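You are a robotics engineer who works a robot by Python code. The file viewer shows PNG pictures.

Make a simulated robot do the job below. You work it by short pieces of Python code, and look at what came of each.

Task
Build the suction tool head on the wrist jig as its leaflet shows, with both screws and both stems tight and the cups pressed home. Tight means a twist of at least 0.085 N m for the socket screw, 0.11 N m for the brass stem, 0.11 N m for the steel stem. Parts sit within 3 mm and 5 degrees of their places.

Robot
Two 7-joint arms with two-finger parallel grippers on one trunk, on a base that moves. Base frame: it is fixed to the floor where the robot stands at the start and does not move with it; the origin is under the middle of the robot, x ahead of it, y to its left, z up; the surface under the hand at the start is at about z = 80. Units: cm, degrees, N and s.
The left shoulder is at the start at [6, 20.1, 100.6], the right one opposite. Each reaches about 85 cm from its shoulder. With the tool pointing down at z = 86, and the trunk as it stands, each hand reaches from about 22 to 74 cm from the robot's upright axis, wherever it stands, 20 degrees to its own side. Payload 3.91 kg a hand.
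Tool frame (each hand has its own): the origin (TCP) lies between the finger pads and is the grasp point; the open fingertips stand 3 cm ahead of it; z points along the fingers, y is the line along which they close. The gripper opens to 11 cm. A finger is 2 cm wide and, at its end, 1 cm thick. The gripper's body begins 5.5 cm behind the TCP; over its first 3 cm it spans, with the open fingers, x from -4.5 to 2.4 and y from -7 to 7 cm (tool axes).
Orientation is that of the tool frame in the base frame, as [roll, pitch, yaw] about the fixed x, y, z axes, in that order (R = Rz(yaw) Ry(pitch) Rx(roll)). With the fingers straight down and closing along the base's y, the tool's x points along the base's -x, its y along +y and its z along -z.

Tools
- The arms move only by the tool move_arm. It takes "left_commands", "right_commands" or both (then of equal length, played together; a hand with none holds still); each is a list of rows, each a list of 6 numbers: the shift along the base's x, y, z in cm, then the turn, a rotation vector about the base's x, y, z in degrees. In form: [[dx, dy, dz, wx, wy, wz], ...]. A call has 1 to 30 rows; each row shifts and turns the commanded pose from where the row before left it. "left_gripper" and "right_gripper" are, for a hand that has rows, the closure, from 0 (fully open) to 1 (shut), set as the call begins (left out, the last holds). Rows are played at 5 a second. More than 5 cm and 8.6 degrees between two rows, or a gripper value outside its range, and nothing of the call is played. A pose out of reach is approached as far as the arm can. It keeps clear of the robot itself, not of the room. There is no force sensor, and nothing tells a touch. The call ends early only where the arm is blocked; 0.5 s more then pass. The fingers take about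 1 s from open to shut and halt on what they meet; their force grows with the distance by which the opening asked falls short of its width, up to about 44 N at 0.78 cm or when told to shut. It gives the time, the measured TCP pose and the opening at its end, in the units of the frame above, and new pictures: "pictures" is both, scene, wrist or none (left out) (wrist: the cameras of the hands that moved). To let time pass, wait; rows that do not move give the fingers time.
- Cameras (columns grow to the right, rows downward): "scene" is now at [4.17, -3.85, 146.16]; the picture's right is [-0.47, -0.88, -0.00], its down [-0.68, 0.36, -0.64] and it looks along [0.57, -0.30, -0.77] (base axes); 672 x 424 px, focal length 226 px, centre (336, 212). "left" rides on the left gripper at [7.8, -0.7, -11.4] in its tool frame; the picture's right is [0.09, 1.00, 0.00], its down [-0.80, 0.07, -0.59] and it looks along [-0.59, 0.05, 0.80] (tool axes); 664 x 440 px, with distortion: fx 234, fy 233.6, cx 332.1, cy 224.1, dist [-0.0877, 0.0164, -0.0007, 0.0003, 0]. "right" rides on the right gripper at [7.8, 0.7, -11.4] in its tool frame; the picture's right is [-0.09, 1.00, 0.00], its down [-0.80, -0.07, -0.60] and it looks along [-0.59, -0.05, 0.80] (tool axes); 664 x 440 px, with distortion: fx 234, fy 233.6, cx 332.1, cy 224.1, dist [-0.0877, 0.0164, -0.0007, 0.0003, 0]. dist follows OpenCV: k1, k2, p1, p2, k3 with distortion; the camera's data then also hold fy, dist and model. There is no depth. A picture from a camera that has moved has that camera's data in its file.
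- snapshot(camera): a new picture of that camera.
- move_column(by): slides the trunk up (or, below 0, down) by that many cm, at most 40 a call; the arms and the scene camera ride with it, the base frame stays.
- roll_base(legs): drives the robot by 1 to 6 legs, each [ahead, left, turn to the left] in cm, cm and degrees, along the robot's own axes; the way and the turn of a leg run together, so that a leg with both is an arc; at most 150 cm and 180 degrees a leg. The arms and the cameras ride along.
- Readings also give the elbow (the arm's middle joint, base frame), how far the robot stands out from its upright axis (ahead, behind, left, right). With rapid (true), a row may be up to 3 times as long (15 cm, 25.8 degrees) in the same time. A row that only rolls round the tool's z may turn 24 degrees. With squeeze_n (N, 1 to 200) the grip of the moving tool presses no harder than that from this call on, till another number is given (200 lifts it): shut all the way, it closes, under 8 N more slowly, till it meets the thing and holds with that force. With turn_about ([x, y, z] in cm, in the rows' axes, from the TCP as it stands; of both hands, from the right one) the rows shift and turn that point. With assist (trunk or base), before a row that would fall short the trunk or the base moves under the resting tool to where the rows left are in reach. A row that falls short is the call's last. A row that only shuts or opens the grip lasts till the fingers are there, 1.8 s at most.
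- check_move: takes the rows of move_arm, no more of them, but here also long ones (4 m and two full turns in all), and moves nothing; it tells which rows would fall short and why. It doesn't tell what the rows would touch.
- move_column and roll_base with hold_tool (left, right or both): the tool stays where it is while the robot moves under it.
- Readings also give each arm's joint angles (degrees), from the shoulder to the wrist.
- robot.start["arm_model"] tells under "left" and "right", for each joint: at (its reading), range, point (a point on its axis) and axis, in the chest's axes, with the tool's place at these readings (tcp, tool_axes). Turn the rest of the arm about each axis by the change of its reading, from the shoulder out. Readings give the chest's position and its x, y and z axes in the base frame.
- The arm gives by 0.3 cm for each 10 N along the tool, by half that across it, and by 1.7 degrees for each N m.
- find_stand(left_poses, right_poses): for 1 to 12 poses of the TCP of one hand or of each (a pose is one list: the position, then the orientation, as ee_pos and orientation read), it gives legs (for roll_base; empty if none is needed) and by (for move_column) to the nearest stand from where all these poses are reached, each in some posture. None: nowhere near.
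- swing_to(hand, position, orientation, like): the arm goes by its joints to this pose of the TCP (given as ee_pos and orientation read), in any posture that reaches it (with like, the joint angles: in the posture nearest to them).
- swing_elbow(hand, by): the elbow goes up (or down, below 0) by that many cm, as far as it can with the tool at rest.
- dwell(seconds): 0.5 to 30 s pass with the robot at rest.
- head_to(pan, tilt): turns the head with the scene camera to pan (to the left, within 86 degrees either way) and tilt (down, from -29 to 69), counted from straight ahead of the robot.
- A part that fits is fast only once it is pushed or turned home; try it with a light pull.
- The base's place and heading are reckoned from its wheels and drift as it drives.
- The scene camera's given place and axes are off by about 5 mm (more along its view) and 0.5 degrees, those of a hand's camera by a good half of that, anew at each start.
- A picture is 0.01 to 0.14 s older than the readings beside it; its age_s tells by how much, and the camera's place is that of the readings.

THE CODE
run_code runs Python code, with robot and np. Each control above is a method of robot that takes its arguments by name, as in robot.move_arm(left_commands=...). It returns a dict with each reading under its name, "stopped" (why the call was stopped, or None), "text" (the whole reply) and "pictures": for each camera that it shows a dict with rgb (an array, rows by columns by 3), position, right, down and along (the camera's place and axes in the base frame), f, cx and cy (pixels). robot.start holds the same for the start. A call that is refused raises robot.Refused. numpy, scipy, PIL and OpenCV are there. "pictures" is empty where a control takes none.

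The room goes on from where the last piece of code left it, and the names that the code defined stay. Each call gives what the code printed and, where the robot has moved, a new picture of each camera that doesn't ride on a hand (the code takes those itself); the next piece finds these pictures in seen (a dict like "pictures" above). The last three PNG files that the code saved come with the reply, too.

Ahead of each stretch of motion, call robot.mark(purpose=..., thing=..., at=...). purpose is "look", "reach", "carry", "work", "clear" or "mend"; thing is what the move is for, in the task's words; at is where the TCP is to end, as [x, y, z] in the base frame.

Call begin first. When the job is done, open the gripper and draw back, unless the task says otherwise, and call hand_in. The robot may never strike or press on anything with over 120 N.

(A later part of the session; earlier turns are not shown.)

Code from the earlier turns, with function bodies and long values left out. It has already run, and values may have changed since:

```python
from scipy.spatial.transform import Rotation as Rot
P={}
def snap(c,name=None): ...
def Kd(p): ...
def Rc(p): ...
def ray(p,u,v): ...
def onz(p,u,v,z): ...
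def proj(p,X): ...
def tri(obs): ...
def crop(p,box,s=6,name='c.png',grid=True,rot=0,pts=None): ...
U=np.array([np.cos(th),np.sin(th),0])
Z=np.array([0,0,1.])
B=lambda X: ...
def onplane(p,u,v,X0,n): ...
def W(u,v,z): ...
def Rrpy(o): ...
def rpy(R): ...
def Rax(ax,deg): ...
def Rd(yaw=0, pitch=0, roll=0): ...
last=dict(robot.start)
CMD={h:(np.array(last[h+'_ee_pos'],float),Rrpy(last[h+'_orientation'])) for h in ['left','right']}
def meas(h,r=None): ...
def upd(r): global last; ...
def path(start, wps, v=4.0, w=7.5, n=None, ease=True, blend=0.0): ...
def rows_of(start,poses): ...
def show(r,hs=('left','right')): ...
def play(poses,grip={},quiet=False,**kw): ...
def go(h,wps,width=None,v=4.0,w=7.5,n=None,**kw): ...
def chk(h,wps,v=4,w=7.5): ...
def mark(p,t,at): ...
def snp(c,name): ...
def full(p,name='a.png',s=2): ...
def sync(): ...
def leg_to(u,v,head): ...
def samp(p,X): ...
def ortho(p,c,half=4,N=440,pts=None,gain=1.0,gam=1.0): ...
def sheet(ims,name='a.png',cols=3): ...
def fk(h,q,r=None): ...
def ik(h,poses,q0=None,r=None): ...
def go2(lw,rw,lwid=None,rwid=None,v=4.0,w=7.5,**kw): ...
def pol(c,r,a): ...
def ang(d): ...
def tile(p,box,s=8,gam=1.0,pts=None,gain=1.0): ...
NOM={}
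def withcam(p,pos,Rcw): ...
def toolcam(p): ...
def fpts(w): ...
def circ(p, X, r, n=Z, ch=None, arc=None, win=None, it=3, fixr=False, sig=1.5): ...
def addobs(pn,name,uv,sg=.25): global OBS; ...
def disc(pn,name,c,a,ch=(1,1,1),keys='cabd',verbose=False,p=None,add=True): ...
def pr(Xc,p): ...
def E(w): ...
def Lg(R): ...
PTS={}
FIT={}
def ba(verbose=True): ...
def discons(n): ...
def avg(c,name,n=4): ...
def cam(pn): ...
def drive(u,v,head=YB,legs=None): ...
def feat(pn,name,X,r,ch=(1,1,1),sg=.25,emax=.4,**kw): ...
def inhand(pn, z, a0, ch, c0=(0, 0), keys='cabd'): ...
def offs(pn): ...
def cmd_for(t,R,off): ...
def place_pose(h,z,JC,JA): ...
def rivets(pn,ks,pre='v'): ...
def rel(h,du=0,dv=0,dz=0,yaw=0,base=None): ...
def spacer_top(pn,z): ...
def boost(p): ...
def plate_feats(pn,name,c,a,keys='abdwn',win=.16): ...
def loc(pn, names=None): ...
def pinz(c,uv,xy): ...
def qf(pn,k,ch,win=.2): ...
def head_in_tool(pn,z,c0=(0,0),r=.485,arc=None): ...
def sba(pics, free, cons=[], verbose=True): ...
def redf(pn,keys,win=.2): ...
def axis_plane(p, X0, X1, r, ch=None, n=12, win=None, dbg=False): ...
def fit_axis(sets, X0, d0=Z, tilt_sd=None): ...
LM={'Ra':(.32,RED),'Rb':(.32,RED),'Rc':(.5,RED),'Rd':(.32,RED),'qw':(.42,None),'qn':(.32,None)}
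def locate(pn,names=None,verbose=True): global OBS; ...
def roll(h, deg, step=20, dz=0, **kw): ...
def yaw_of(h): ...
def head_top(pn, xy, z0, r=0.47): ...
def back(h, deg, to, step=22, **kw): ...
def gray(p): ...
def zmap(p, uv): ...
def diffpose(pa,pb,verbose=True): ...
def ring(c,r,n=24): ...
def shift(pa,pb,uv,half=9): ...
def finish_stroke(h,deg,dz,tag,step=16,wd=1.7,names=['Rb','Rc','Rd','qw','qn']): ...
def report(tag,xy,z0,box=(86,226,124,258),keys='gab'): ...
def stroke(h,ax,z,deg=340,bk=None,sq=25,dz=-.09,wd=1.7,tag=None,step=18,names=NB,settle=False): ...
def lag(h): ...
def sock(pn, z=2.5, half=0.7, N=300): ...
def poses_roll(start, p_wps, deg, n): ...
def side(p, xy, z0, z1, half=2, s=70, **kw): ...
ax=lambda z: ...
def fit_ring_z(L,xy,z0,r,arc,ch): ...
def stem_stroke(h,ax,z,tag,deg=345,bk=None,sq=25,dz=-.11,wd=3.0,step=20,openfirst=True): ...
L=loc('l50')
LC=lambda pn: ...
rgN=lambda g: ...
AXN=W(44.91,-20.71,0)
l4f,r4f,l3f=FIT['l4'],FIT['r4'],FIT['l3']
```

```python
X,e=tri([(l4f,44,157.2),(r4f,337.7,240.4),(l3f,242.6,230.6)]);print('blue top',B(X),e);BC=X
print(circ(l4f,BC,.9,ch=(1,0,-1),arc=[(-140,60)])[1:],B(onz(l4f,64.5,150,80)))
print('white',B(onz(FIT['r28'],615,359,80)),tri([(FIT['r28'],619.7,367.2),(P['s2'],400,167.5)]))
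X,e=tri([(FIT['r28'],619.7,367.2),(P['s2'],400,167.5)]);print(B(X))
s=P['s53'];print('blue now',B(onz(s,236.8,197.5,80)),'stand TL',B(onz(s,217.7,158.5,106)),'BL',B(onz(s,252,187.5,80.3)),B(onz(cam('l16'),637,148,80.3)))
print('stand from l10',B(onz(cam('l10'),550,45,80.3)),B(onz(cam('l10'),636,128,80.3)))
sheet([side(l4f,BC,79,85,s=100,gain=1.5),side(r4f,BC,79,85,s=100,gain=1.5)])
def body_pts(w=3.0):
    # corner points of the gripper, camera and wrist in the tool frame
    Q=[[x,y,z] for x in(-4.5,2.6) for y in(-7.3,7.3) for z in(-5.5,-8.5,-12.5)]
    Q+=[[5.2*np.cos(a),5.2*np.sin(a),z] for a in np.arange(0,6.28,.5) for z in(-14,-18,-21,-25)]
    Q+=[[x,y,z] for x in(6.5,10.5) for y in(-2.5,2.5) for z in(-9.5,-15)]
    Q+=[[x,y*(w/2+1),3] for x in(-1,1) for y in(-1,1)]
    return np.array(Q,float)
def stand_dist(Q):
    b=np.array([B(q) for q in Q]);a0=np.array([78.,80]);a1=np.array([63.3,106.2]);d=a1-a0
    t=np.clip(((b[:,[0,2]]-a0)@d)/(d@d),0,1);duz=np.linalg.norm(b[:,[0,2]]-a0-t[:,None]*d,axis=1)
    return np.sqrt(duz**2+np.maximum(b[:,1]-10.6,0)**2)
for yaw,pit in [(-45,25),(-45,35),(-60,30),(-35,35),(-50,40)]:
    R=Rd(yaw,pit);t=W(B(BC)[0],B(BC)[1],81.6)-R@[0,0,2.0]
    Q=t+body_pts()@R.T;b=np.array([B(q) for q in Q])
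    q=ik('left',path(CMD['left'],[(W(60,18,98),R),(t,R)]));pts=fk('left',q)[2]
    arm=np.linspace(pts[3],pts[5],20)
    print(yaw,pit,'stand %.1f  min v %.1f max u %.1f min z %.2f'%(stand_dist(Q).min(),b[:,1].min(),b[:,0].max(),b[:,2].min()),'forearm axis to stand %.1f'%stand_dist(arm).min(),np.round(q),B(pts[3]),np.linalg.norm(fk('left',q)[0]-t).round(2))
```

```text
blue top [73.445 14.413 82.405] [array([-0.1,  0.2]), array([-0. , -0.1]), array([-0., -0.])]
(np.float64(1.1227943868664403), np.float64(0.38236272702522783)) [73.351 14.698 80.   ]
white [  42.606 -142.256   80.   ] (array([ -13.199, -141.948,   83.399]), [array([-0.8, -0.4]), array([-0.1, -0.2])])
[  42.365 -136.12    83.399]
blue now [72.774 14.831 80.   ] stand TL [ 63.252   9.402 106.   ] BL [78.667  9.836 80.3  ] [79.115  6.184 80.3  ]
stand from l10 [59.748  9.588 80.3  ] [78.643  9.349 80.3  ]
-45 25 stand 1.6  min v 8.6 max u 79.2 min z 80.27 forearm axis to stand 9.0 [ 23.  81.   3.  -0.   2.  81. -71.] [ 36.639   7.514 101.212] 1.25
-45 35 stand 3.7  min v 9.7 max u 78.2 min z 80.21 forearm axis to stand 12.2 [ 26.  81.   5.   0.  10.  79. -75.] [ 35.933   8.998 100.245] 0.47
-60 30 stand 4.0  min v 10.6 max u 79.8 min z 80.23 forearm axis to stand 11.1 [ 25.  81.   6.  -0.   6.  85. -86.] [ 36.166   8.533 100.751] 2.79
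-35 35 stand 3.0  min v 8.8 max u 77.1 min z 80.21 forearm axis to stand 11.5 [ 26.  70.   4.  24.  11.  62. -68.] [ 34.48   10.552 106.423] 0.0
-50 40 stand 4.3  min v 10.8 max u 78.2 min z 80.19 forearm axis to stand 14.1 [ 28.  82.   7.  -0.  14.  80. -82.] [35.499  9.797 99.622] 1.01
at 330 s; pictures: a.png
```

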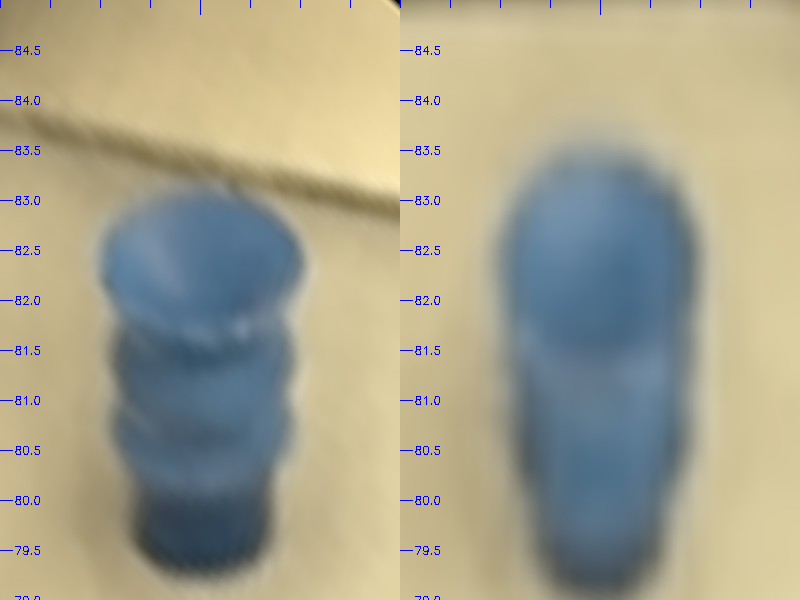

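```python
mark('clear','steel stem',W(38,-62,99))
play({'right':[CMD['right']]},{'right':1-2.8/11},quiet=True)
c0=CMD['right'][0]
go('right',[(c0+5.4*Z,Rd(-108))],v=2.2,quiet=True)
go2([(W(44,1,99),Rd(-40,25))],[(W(44,-28,99.5),Rd(-85)),(W(38,-62,99),Rd(0))],3.4,None,v=4.2,w=8.2)
mark('reach','blue cup',W(46,20,99))
drive(2,-8)
l54=avg('left','l54');r54=avg('right','r54')
full(l54,'a.png');full(r54,'b.png')
```

```text
left uvz [43.891  1.221 98.89 ] err [-0.109  0.221 -0.11 ] rot [-0.15  0.39  0.13] w 3.39 j [7.5, 6.5, -5.1, 108.2, 2.1, 46.5, -56.7]
right uvz [ 37.886 -62.002  98.87 ] err [-0.114 -0.002 -0.13 ] rot [-0.1  0.4  0.5] w 2.87 j [3.5, 6.7, -10.9, 103.5, -20.0, 66.4, -7.2]
base [ 2.172 -8.054  0.   ] -22.7
left uvz [45.928 19.876 98.86 ] err [-0.373  0.36  -0.14 ] rot [-0.15  0.39  0.13] w 3.39 j [7.5, 6.5, -5.1, 108.2, 2.1, 46.5, -56.7]
right uvz [ 39.918 -43.229  98.82 ] err [-0.383  0.255 -0.18 ] rot [-0.1  0.4  0.5] w 2.87 j [3.5, 6.7, -10.9, 103.6, -20.0, 66.3, -7.2]
at 338 s; pictures: scene, a.png, b.png
```

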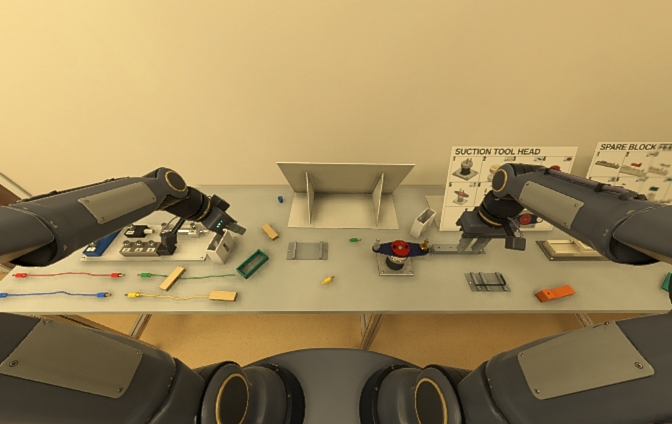

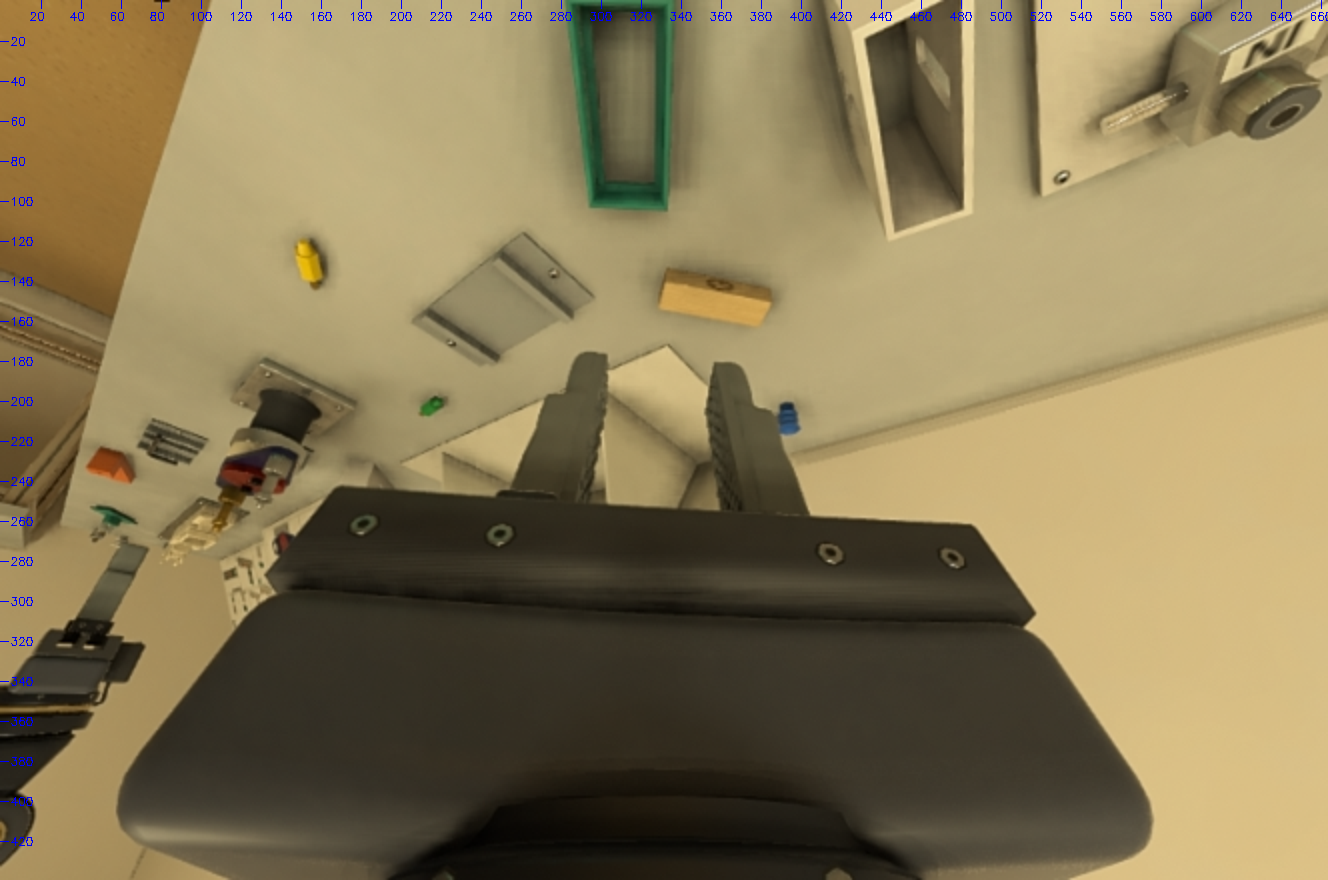

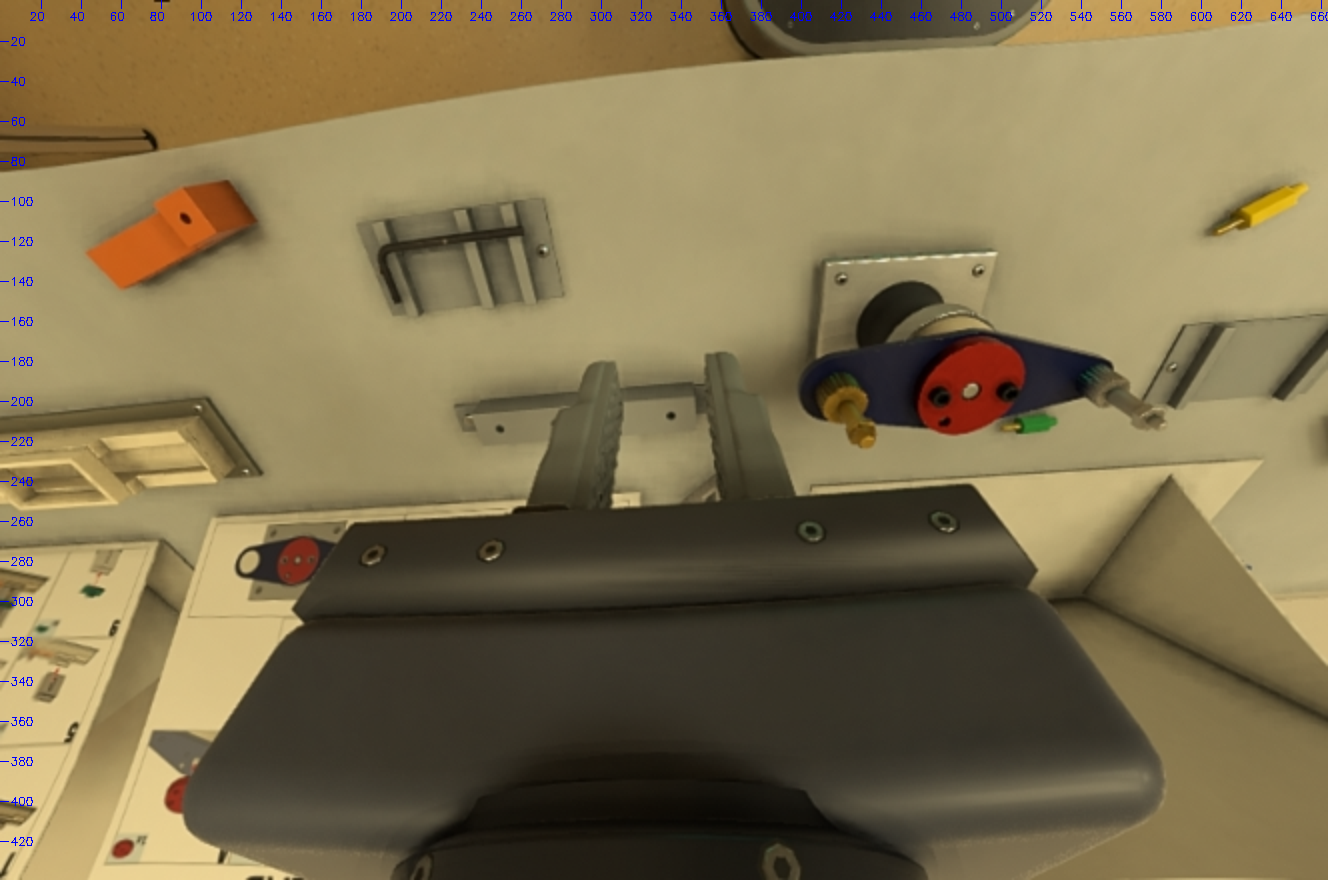

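```python
import inspect
print(list(P.keys())[-12:])
full(P['l54'],'a.png')
full(P['r54'],'b.png')
```

```text
['N4a', 'N4oa', 'N5p', 'N5op', 'N5g', 'N5a', 'N5oa', 'N5b', 'N5ob', 's53', 'l54', 'r54']
at 338 s; pictures: a.png, b.png
```

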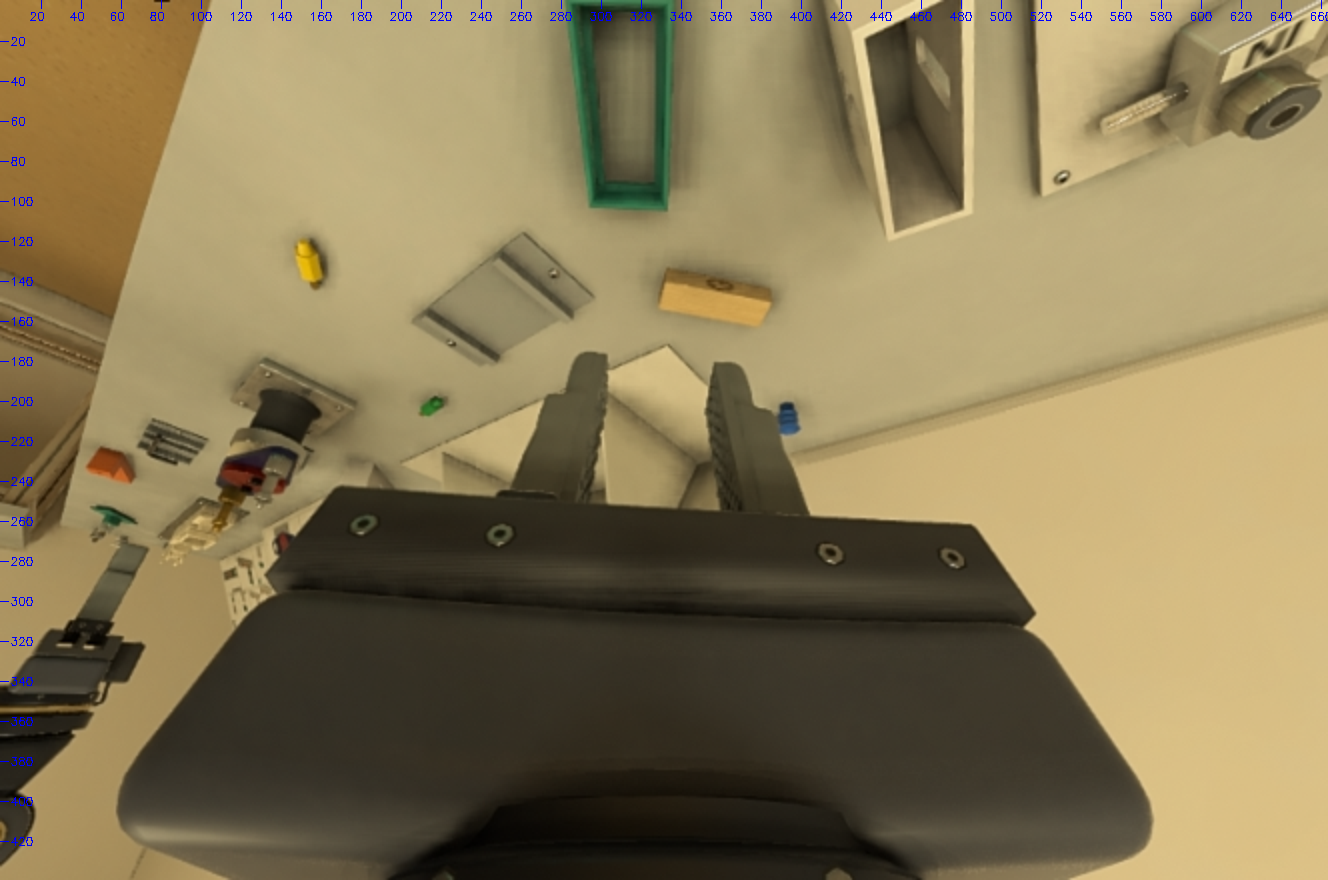

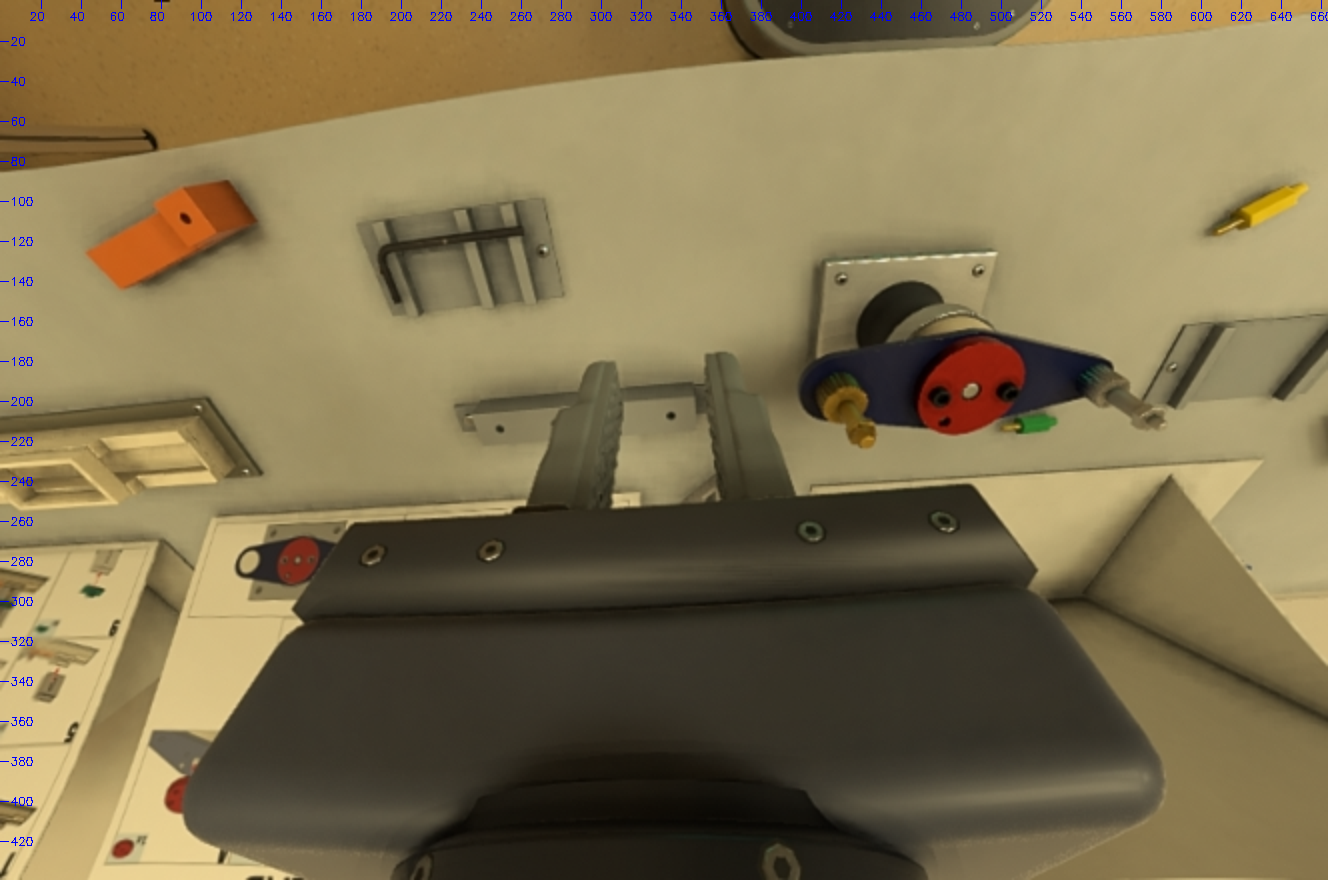

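```python
full(P['s53'],'a.png')
sheet([tile(P['l54'],(370,185,420,235),14)],'b.png')
print(CMD)
```

```text
{'left': (array([50.246,  0.224, 99.   ]), array([[-0.417,  0.888,  0.194],
       [ 0.805,  0.46 , -0.375],
       [-0.423,  0.   , -0.906]])), 'right': (array([ 20.496, -55.632,  99.   ]), array([[-0.923,  0.384,  0.   ],
       [ 0.384,  0.923,  0.   ],
       [ 0.   ,  0.   , -1.   ]]))}
at 338 s; pictures: a.png, b.png
```

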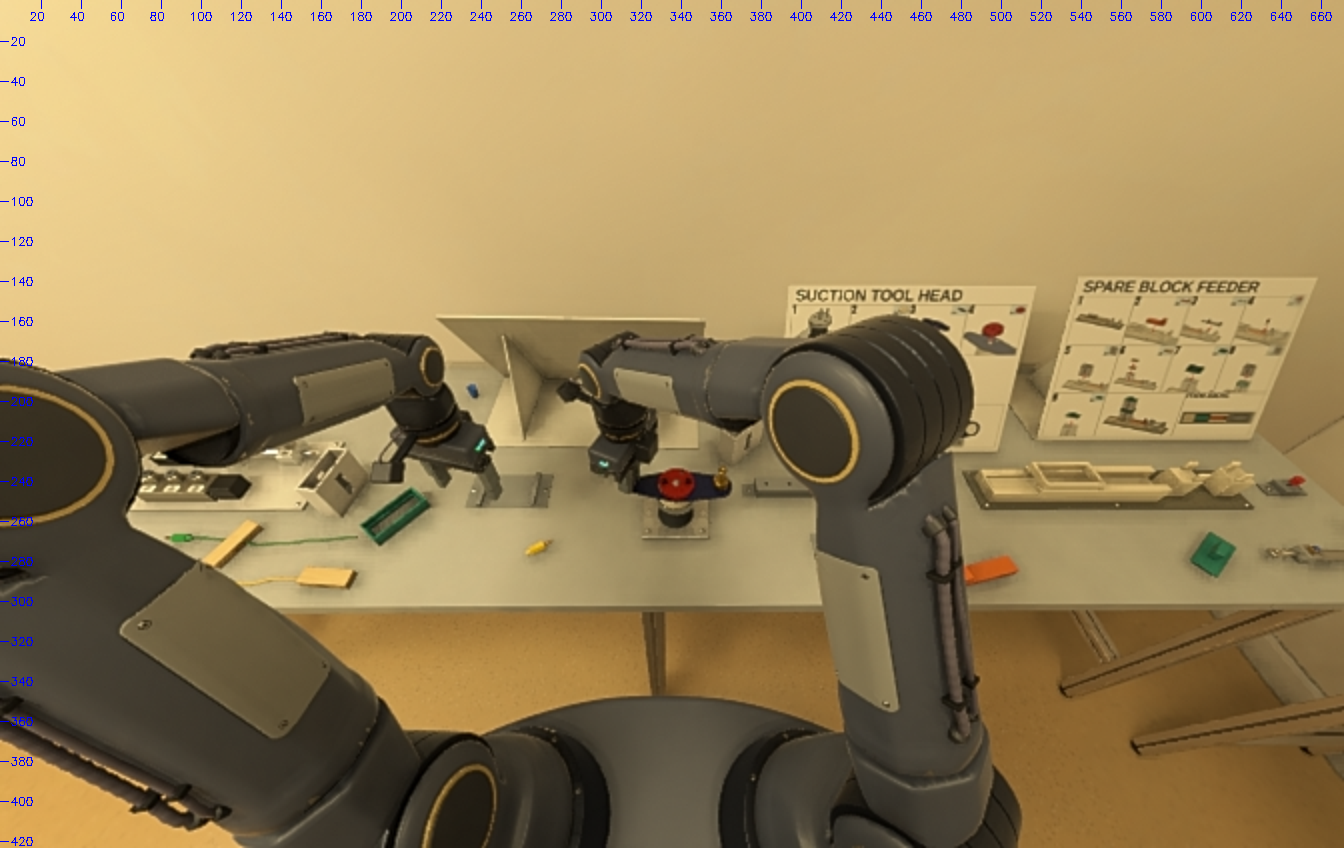

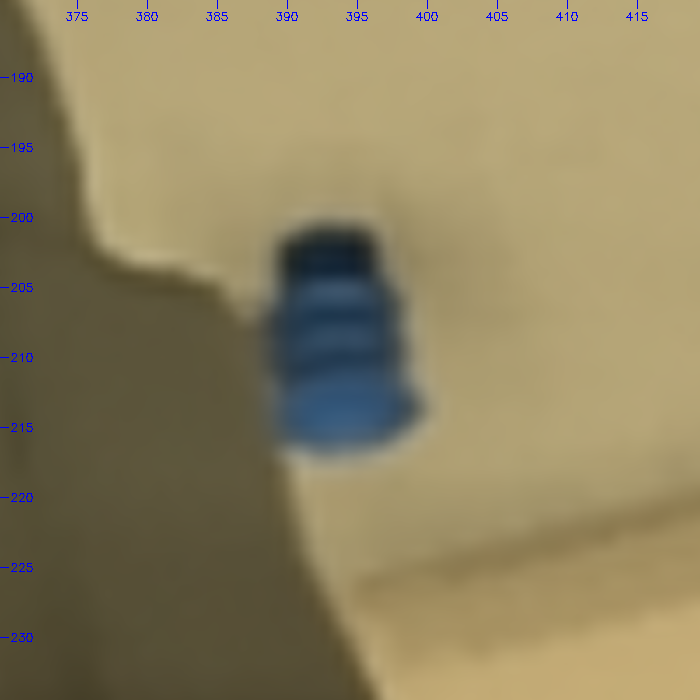

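```python
p=cam('l54')
print(B(onz(p,394.3,213.8,82.4)), B(onz(p,393,202.6,79.9)))
cup=onz(p,394.3,213.8,82.4)
Rg=Rd(-45,35)
tg=np.r_[cup[:2],81.6]-Rg@[0,0,2.0]
pre=tg-Rg@[0,0,6.0]
print('grasp',B(tg),'pre',B(pre))
wps=[(W(58,20.5,96),Rd(-45,33)),(pre,Rg)]
for t,R in path(CMD['left'],wps+[(tg,Rg)]):
    Q=t+body_pts(3.6)@R.T
    print(B(t),'stand %.1f'%stand_dist(Q).min(),'minz %.1f'%Q[:,2].min(), 'maxu %.1f'%max(B(q)[0] for q in Q))
chk('left',wps+[(tg,Rg)])
print(last['left_joint angles'],last['left_elbow'] if 'left_elbow' in last else list(last.keys()))
```

```text
[73.803 14.148 82.4  ] [73.712 14.168 79.9  ]
grasp [72.992 14.959 83.238] pre [70.559 17.393 88.153]
[48.084 19.666 98.543] stand 16.4 minz 95.4 maxu 54.1
[51.651 19.966 97.628] stand 15.1 minz 94.5 maxu 57.5
[55.218 20.266 96.713] stand 13.2 minz 93.6 maxu 61.0
[58.674 20.333 95.579] stand 10.7 minz 92.5 maxu 64.4
[61.741 19.574 93.663] stand 8.8 minz 90.6 maxu 67.4
[64.807 18.816 91.747] stand 6.9 minz 88.7 maxu 70.4
[67.873 18.057 89.831] stand 5.1 minz 86.8 maxu 73.4
[70.745 17.207 87.778] stand 3.4 minz 84.7 maxu 76.3
[72.243 15.708 84.751] stand 3.4 minz 81.7 maxu 77.8
[72.992 14.959 83.238] stand 3.3 minz 80.2 maxu 78.5
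every row is in reach
[7.5, 6.5, -5.1, 108.2, 2.1, 46.5, -56.7] [19.83, 18.09, 131.99]
at 338 s; pictures: scene
```

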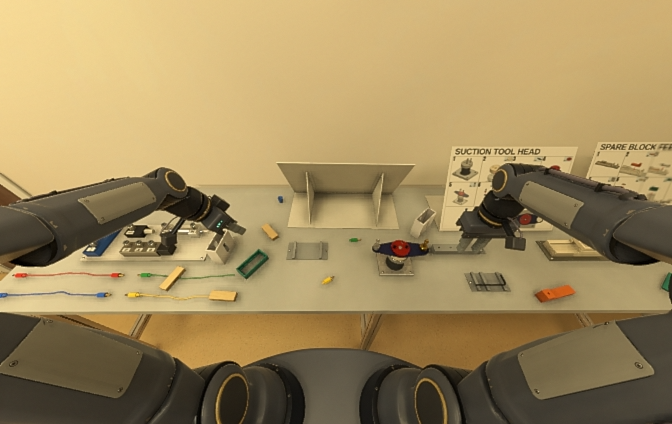

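```python
mark('reach','blue cup',tg)
go('left',[(W(58,20.5,96),Rd(-45,33)),(pre+W(-.2,.2,0),Rg)])
avg('left','B1')
full(P['B1'],'a.png')
```

```text
left uvz [69.832 18.009 88.09 ] err [-0.527  0.416 -0.063] rot [-0.15  0.43 -0.29] w 3.39 j [13.0, 51.0, 0.7, 62.1, 14.5, 45.8, -70.1]
at 340 s; pictures: scene, a.png
```

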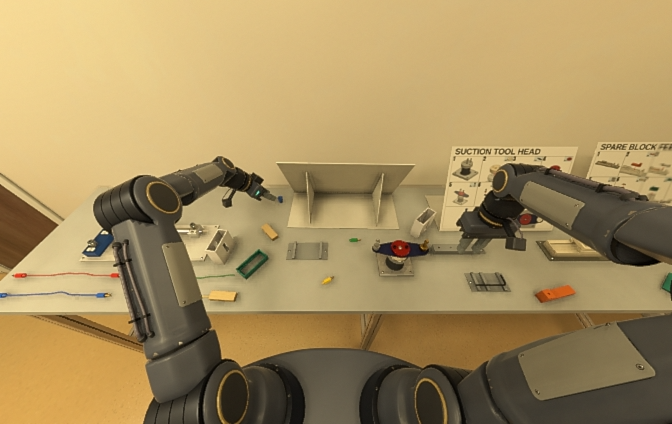

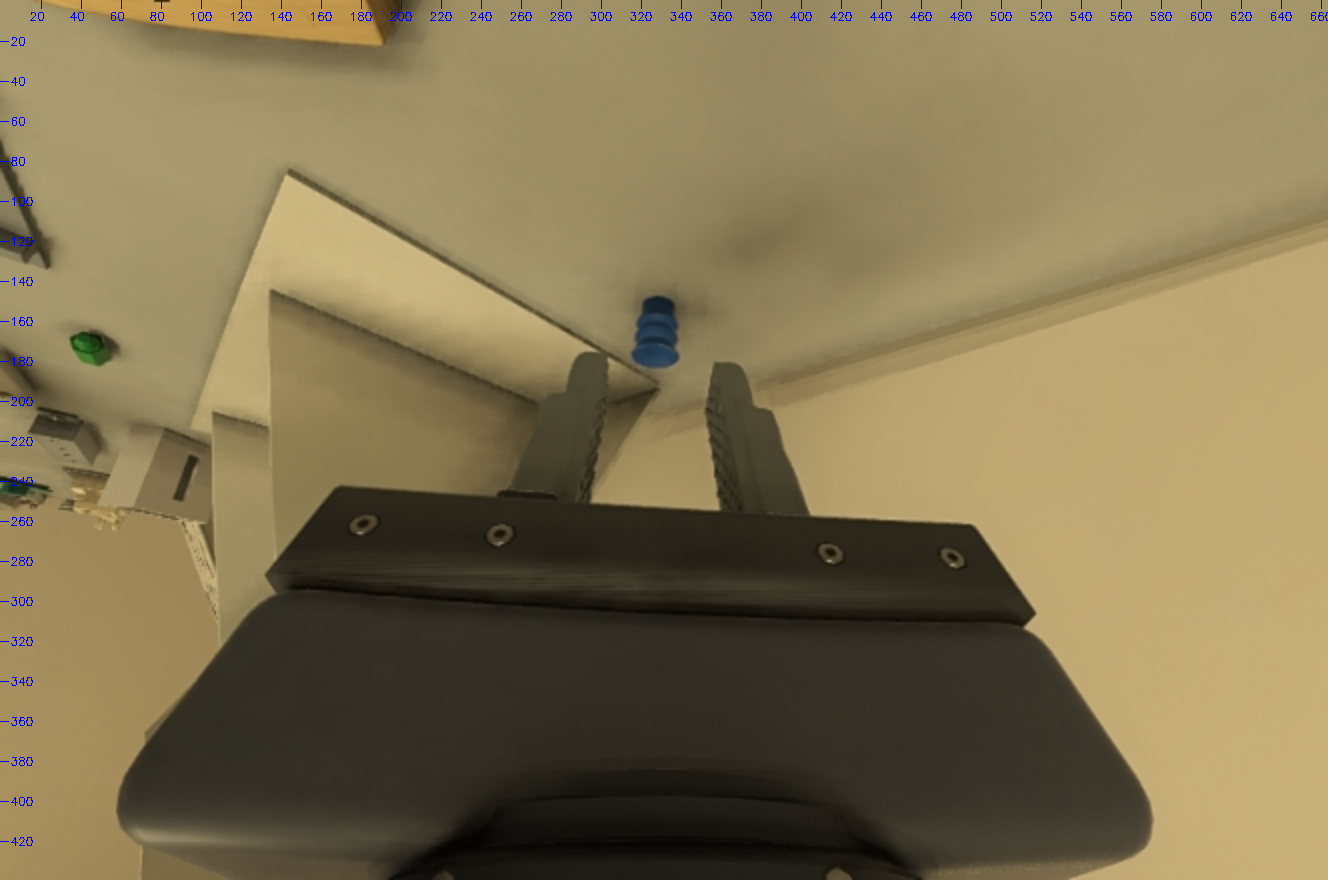

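```python
def rawoff(pn):
    p=P[pn];h=p['hand'];t,R=p['tcp']
    R2=Rc(p).T@NOM[h][1].T;t2=p['position']-R2@NOM[h][0]
    return B(t-p['cmd'][0]),B(t2-p['cmd'][0]),B(Lg(R@p['cmd'][1].T)),B(Lg(R2@p['cmd'][1].T))
for pn in('l54','B1','r54'): print(pn,rawoff(pn))
sheet([tile(P['B1'],(305,140,350,190),18,gam=.7)],'a.png')
```

```text
l54 (array([-0.373,  0.36 , -0.14 ]), array([-0.573,  0.516, -0.216]), array([-0.15 ,  0.386,  0.132]), array([-0.089,  0.553,  0.051]))
B1 (array([-0.527,  0.416, -0.063]), array([-0.681,  0.512, -0.161]), array([-0.149,  0.431, -0.286]), array([-0.113,  0.417, -0.212]))
r54 (array([-0.383,  0.255, -0.18 ]), array([-0.392,  0.316, -0.309]), array([-0.102,  0.4  ,  0.5  ]), array([-0.023,  0.43 ,  0.375]))
at 340 s; pictures: a.png
```

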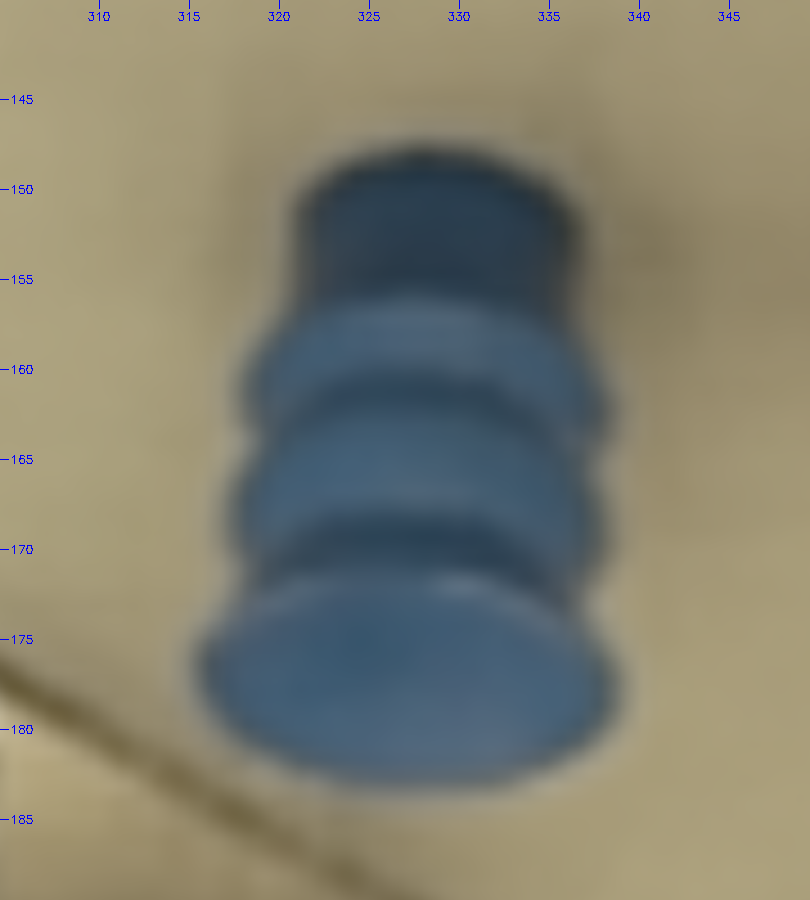

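```python
def fixcmd(h,dp,dr,pns=()):
    Rr=Rot.from_rotvec(np.radians(W(*dr))).as_matrix()
    f=lambda c:(c[0]+W(*dp),Rr@c[1])
    CMD[h]=f(CMD[h])
    for pn in pns: P[pn]['cmd']=f(P[pn]['cmd'])
fixcmd('left',(-.52,.44,-.1),(-.12,.42,-.1),('l54','B1'))
fixcmd('right',(-.39,.28,-.2),(-.06,.4,.4),('r54',))
p=cam('B1');q=cam('l54')
print('lip',tri([(p,327.1,177.4),(q,394.3,213.8)]),B(tri([(p,327.1,177.4),(q,394.3,213.8)])[0]))
for z in(82.3,82.4,82.5): print(z,B(onz(p,327.1,177.4,z)))
print('base',B(onz(p,328.8,152.3,79.9)))
X=onz(p,328.8,152.3,79.9)
def ringpts(p,c,r,n=Z,k=24):
    n=np.array(n,float);e1=np.cross(n,U);e1/=np.linalg.norm(e1);e2=np.cross(n,e1);a=np.arange(k)*2*np.pi/k
    return proj(p,np.array(c)+r*(np.cos(a)[:,None]*e1+np.sin(a)[:,None]*e2))
Xb,rb,e=circ(p,X,.68,ch=(1,1,0),arc=None,win=.2)
print(B(Xb),rb,e)
Xl,rl,e=circ(p,onz(p,327.1,177.4,82.4),1.0,ch=(1,1,-1),win=.2)
print(B(Xl),rl,e)
sheet([tile(P['B1'],(305,140,350,190),14,gam=.7,pts=np.r_[ringpts(p,X,.68),ringpts(p,np.r_[X[:2],82.4],1.0)]),side(p,X,79,83.5,half=2,s=120)],'a.png')
```

```text
lip (array([ 73.15 , -14.871,  82.54 ]), [array([-0. , -0.2]), array([0. , 0.1])]) [73.248 14.382 82.54 ]
82.3 [73.576 14.07  82.3  ]
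82.4 [73.452 14.189 82.4  ]
82.5 [73.329 14.309 82.5  ]
base [73.318 14.315 79.9  ]
[73.382 14.269 79.9  ] 0.7524144627934679 0.3771239085802915
[73.466 14.182 82.4  ] 1.0604093812371682 0.39924232547386
at 340 s; pictures: a.png
```

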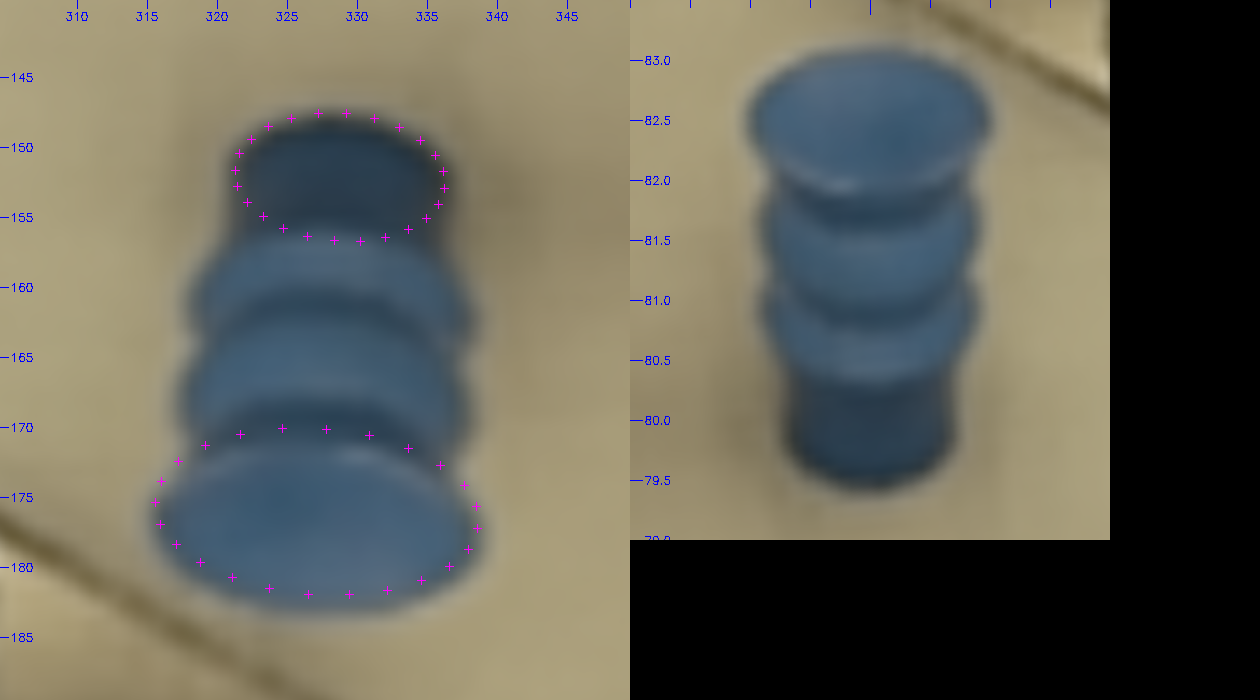

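```python
cupB=W(73.32,14.31,79.9)
tg=np.r_[cupB[:2],81.68]-Rg@[0,0,2.0]
mark('reach','blue cup',tg)
go('left',[(tg,Rg)],v=2.0)
avg('left','B2')
p=cam('B2');t,R=p['true']
print(B(t),R.T@(np.r_[cupB[:2],81.68]-t))
sheet([tile(P['B2'],(280,140,380,230),9,gam=.7,pts=np.r_[ringpts(p,cupB,.7),ringpts(p,np.r_[cupB[:2],82.5],1.0)])],'a.png')
```

```text
left uvz [72.598 15.239 83.22 ] err [ 0.09   0.118 -0.098] rot [-0.09  0.37 -0.23] w 3.39 j [11.3, 59.8, 0.8, 55.7, 14.1, 43.0, -68.9]
[72.491 15.184 83.267] [-0.081 -0.022  1.991]
at 341 s; pictures: scene, a.png
```

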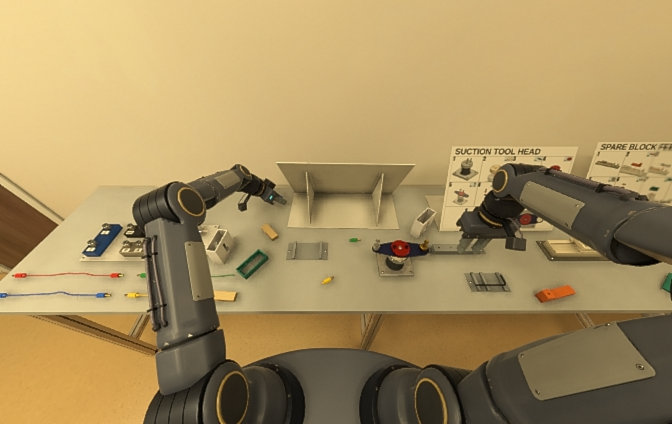

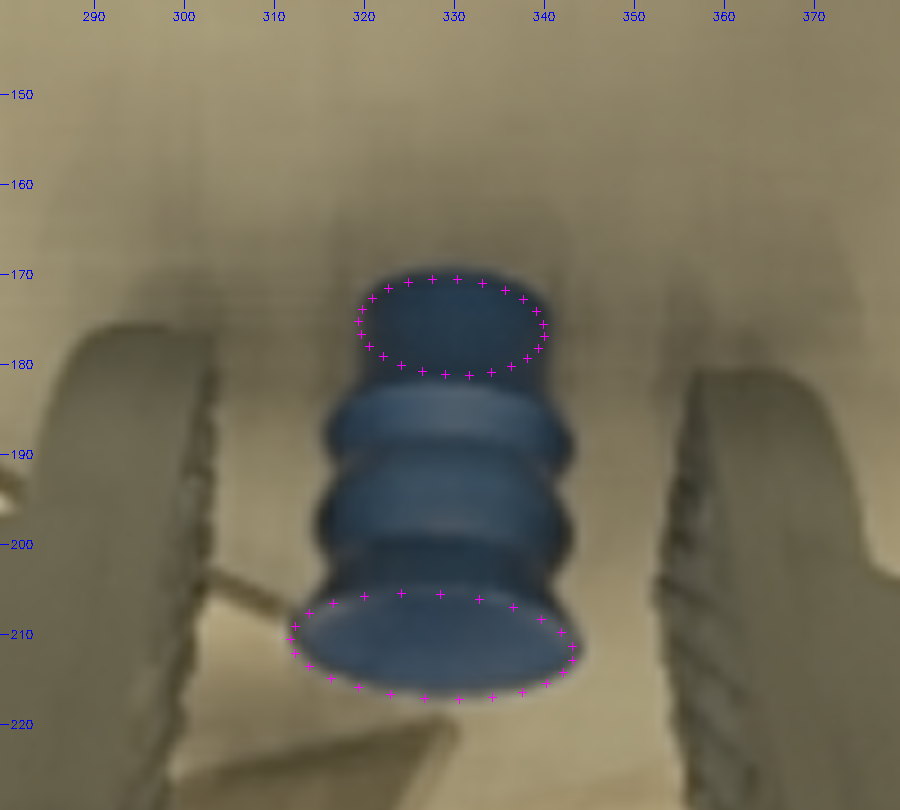

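```python
go('left',[CMD['left']],width=0,n=1,squeeze_n=25)
avg('left','B3')
p=cam('B3')
sheet([tile(P['B3'],(280,140,380,230),9,gam=.7,pts=np.r_[ringpts(p,cupB,.7),ringpts(p,np.r_[cupB[:2],82.5],1.0)])],'a.png')
```

```text
left uvz [72.5   15.112 83.24 ] err [-0.009 -0.009 -0.078] rot [-0.12  0.12  0.19] w 1.84 j [11.3, 59.5, 0.8, 56.4, 14.2, 42.2, -68.8]
at 343 s; pictures: scene, a.png
```

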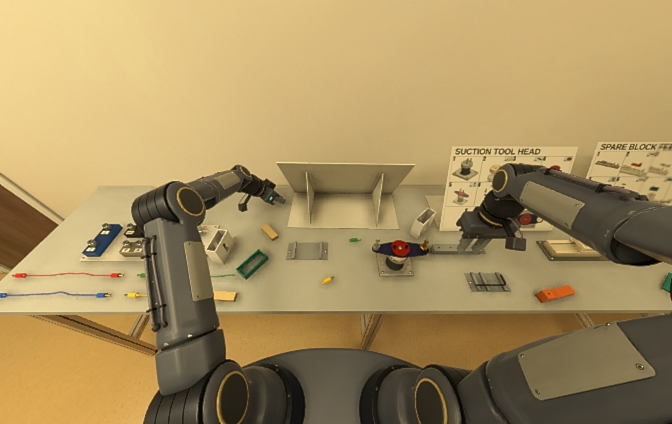

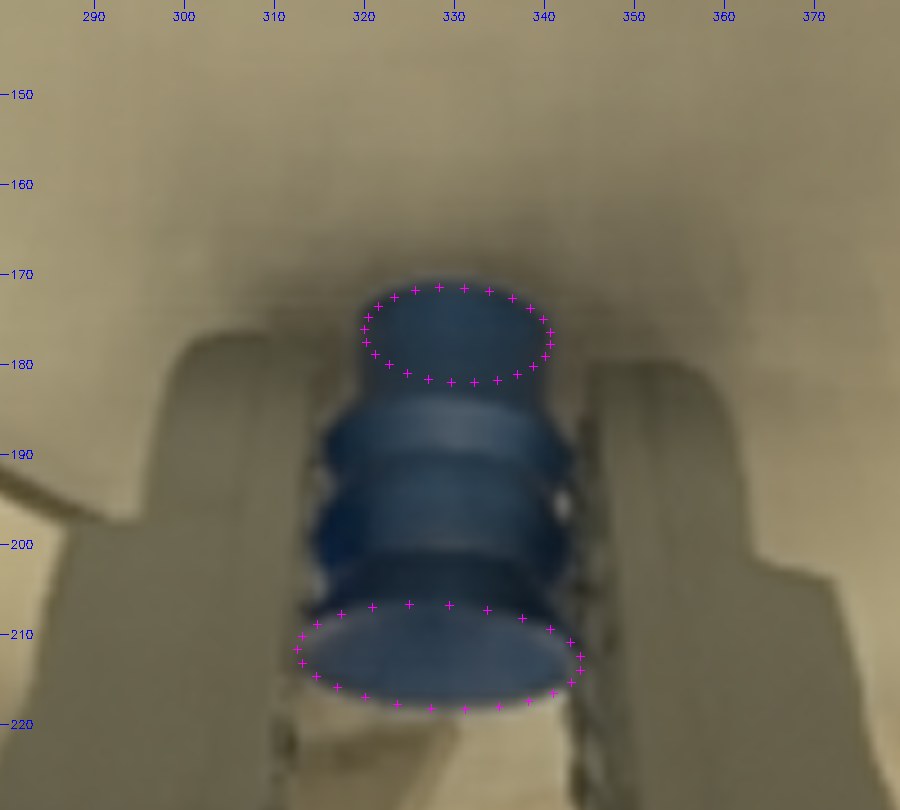

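```python
tB,RB=cam('B3')['true']
t2,R2=cam('B2')['true']
# cup base in the tool frame, from both pictures
print(RB.T@(cupB-tB),R2.T@(cupB-t2), RB.T@Z, R2.T@Z)
avg('right','r55')
p=cam('r55')
print({k:B(PTS[k]) for k in('qn','qw','v1','v2','v3','v4','Rc','Rd')})
print(LM)
pts=[proj(p,np.r_[PTS[k][:2],z])[0] for k in('qn','qw') for z in(90.6,93.1,93.8)]+[proj(p,PTS[k])[0] for k in('v1','v2','v3','v4','Rc','Rd')]
sheet([tile(P['r55'],(530,170,600,225),10,gam=.8,pts=pts),tile(P['r55'],(395,175,465,230),10,gam=.8,pts=pts),tile(P['r55'],(400,120,540,230),5,gam=.8,pts=pts)],'a.png',cols=2)
```

```text
[0.909 0.034 3.373] [ 0.936 -0.014  3.452] [-0.573 -0.002 -0.819] [-0.571 -0.004 -0.821]
{'qn': array([ 44.879, -20.712,  89.095]), 'qw': array([ 44.856, -34.75 ,  89.1  ]), 'v1': array([ 48.187, -23.497,  80.89 ]), 'v2': array([ 48.247, -32.293,  80.889]), 'v3': array([ 41.407, -23.569,  80.891]), 'v4': array([ 41.469, -32.367,  80.89 ]), 'Rc': array([ 44.835, -27.897,  89.894]), 'Rd': array([ 46.632, -28.838,  89.894])}
{'Ra': (0.32, (1, -0.6, -0.2)), 'Rb': (0.32, (1, -0.6, -0.2)), 'Rc': (0.5, (1, -0.6, -0.2)), 'Rd': (0.32, (1, -0.6, -0.2)), 'qw': (0.42, None), 'qn': (0.32, None), 'v1': (0.39, (1, 1, 1)), 'v2': (0.39, (1, 1, 1)), 'v3': (0.39, (1, 1, 1)), 'v4': (0.39, (1, 1, 1)), 'h1': (0.29, (1, 1, 1)), 'h2': (0.29, (1, 1, 1))}
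at 343 s; pictures: a.png
```

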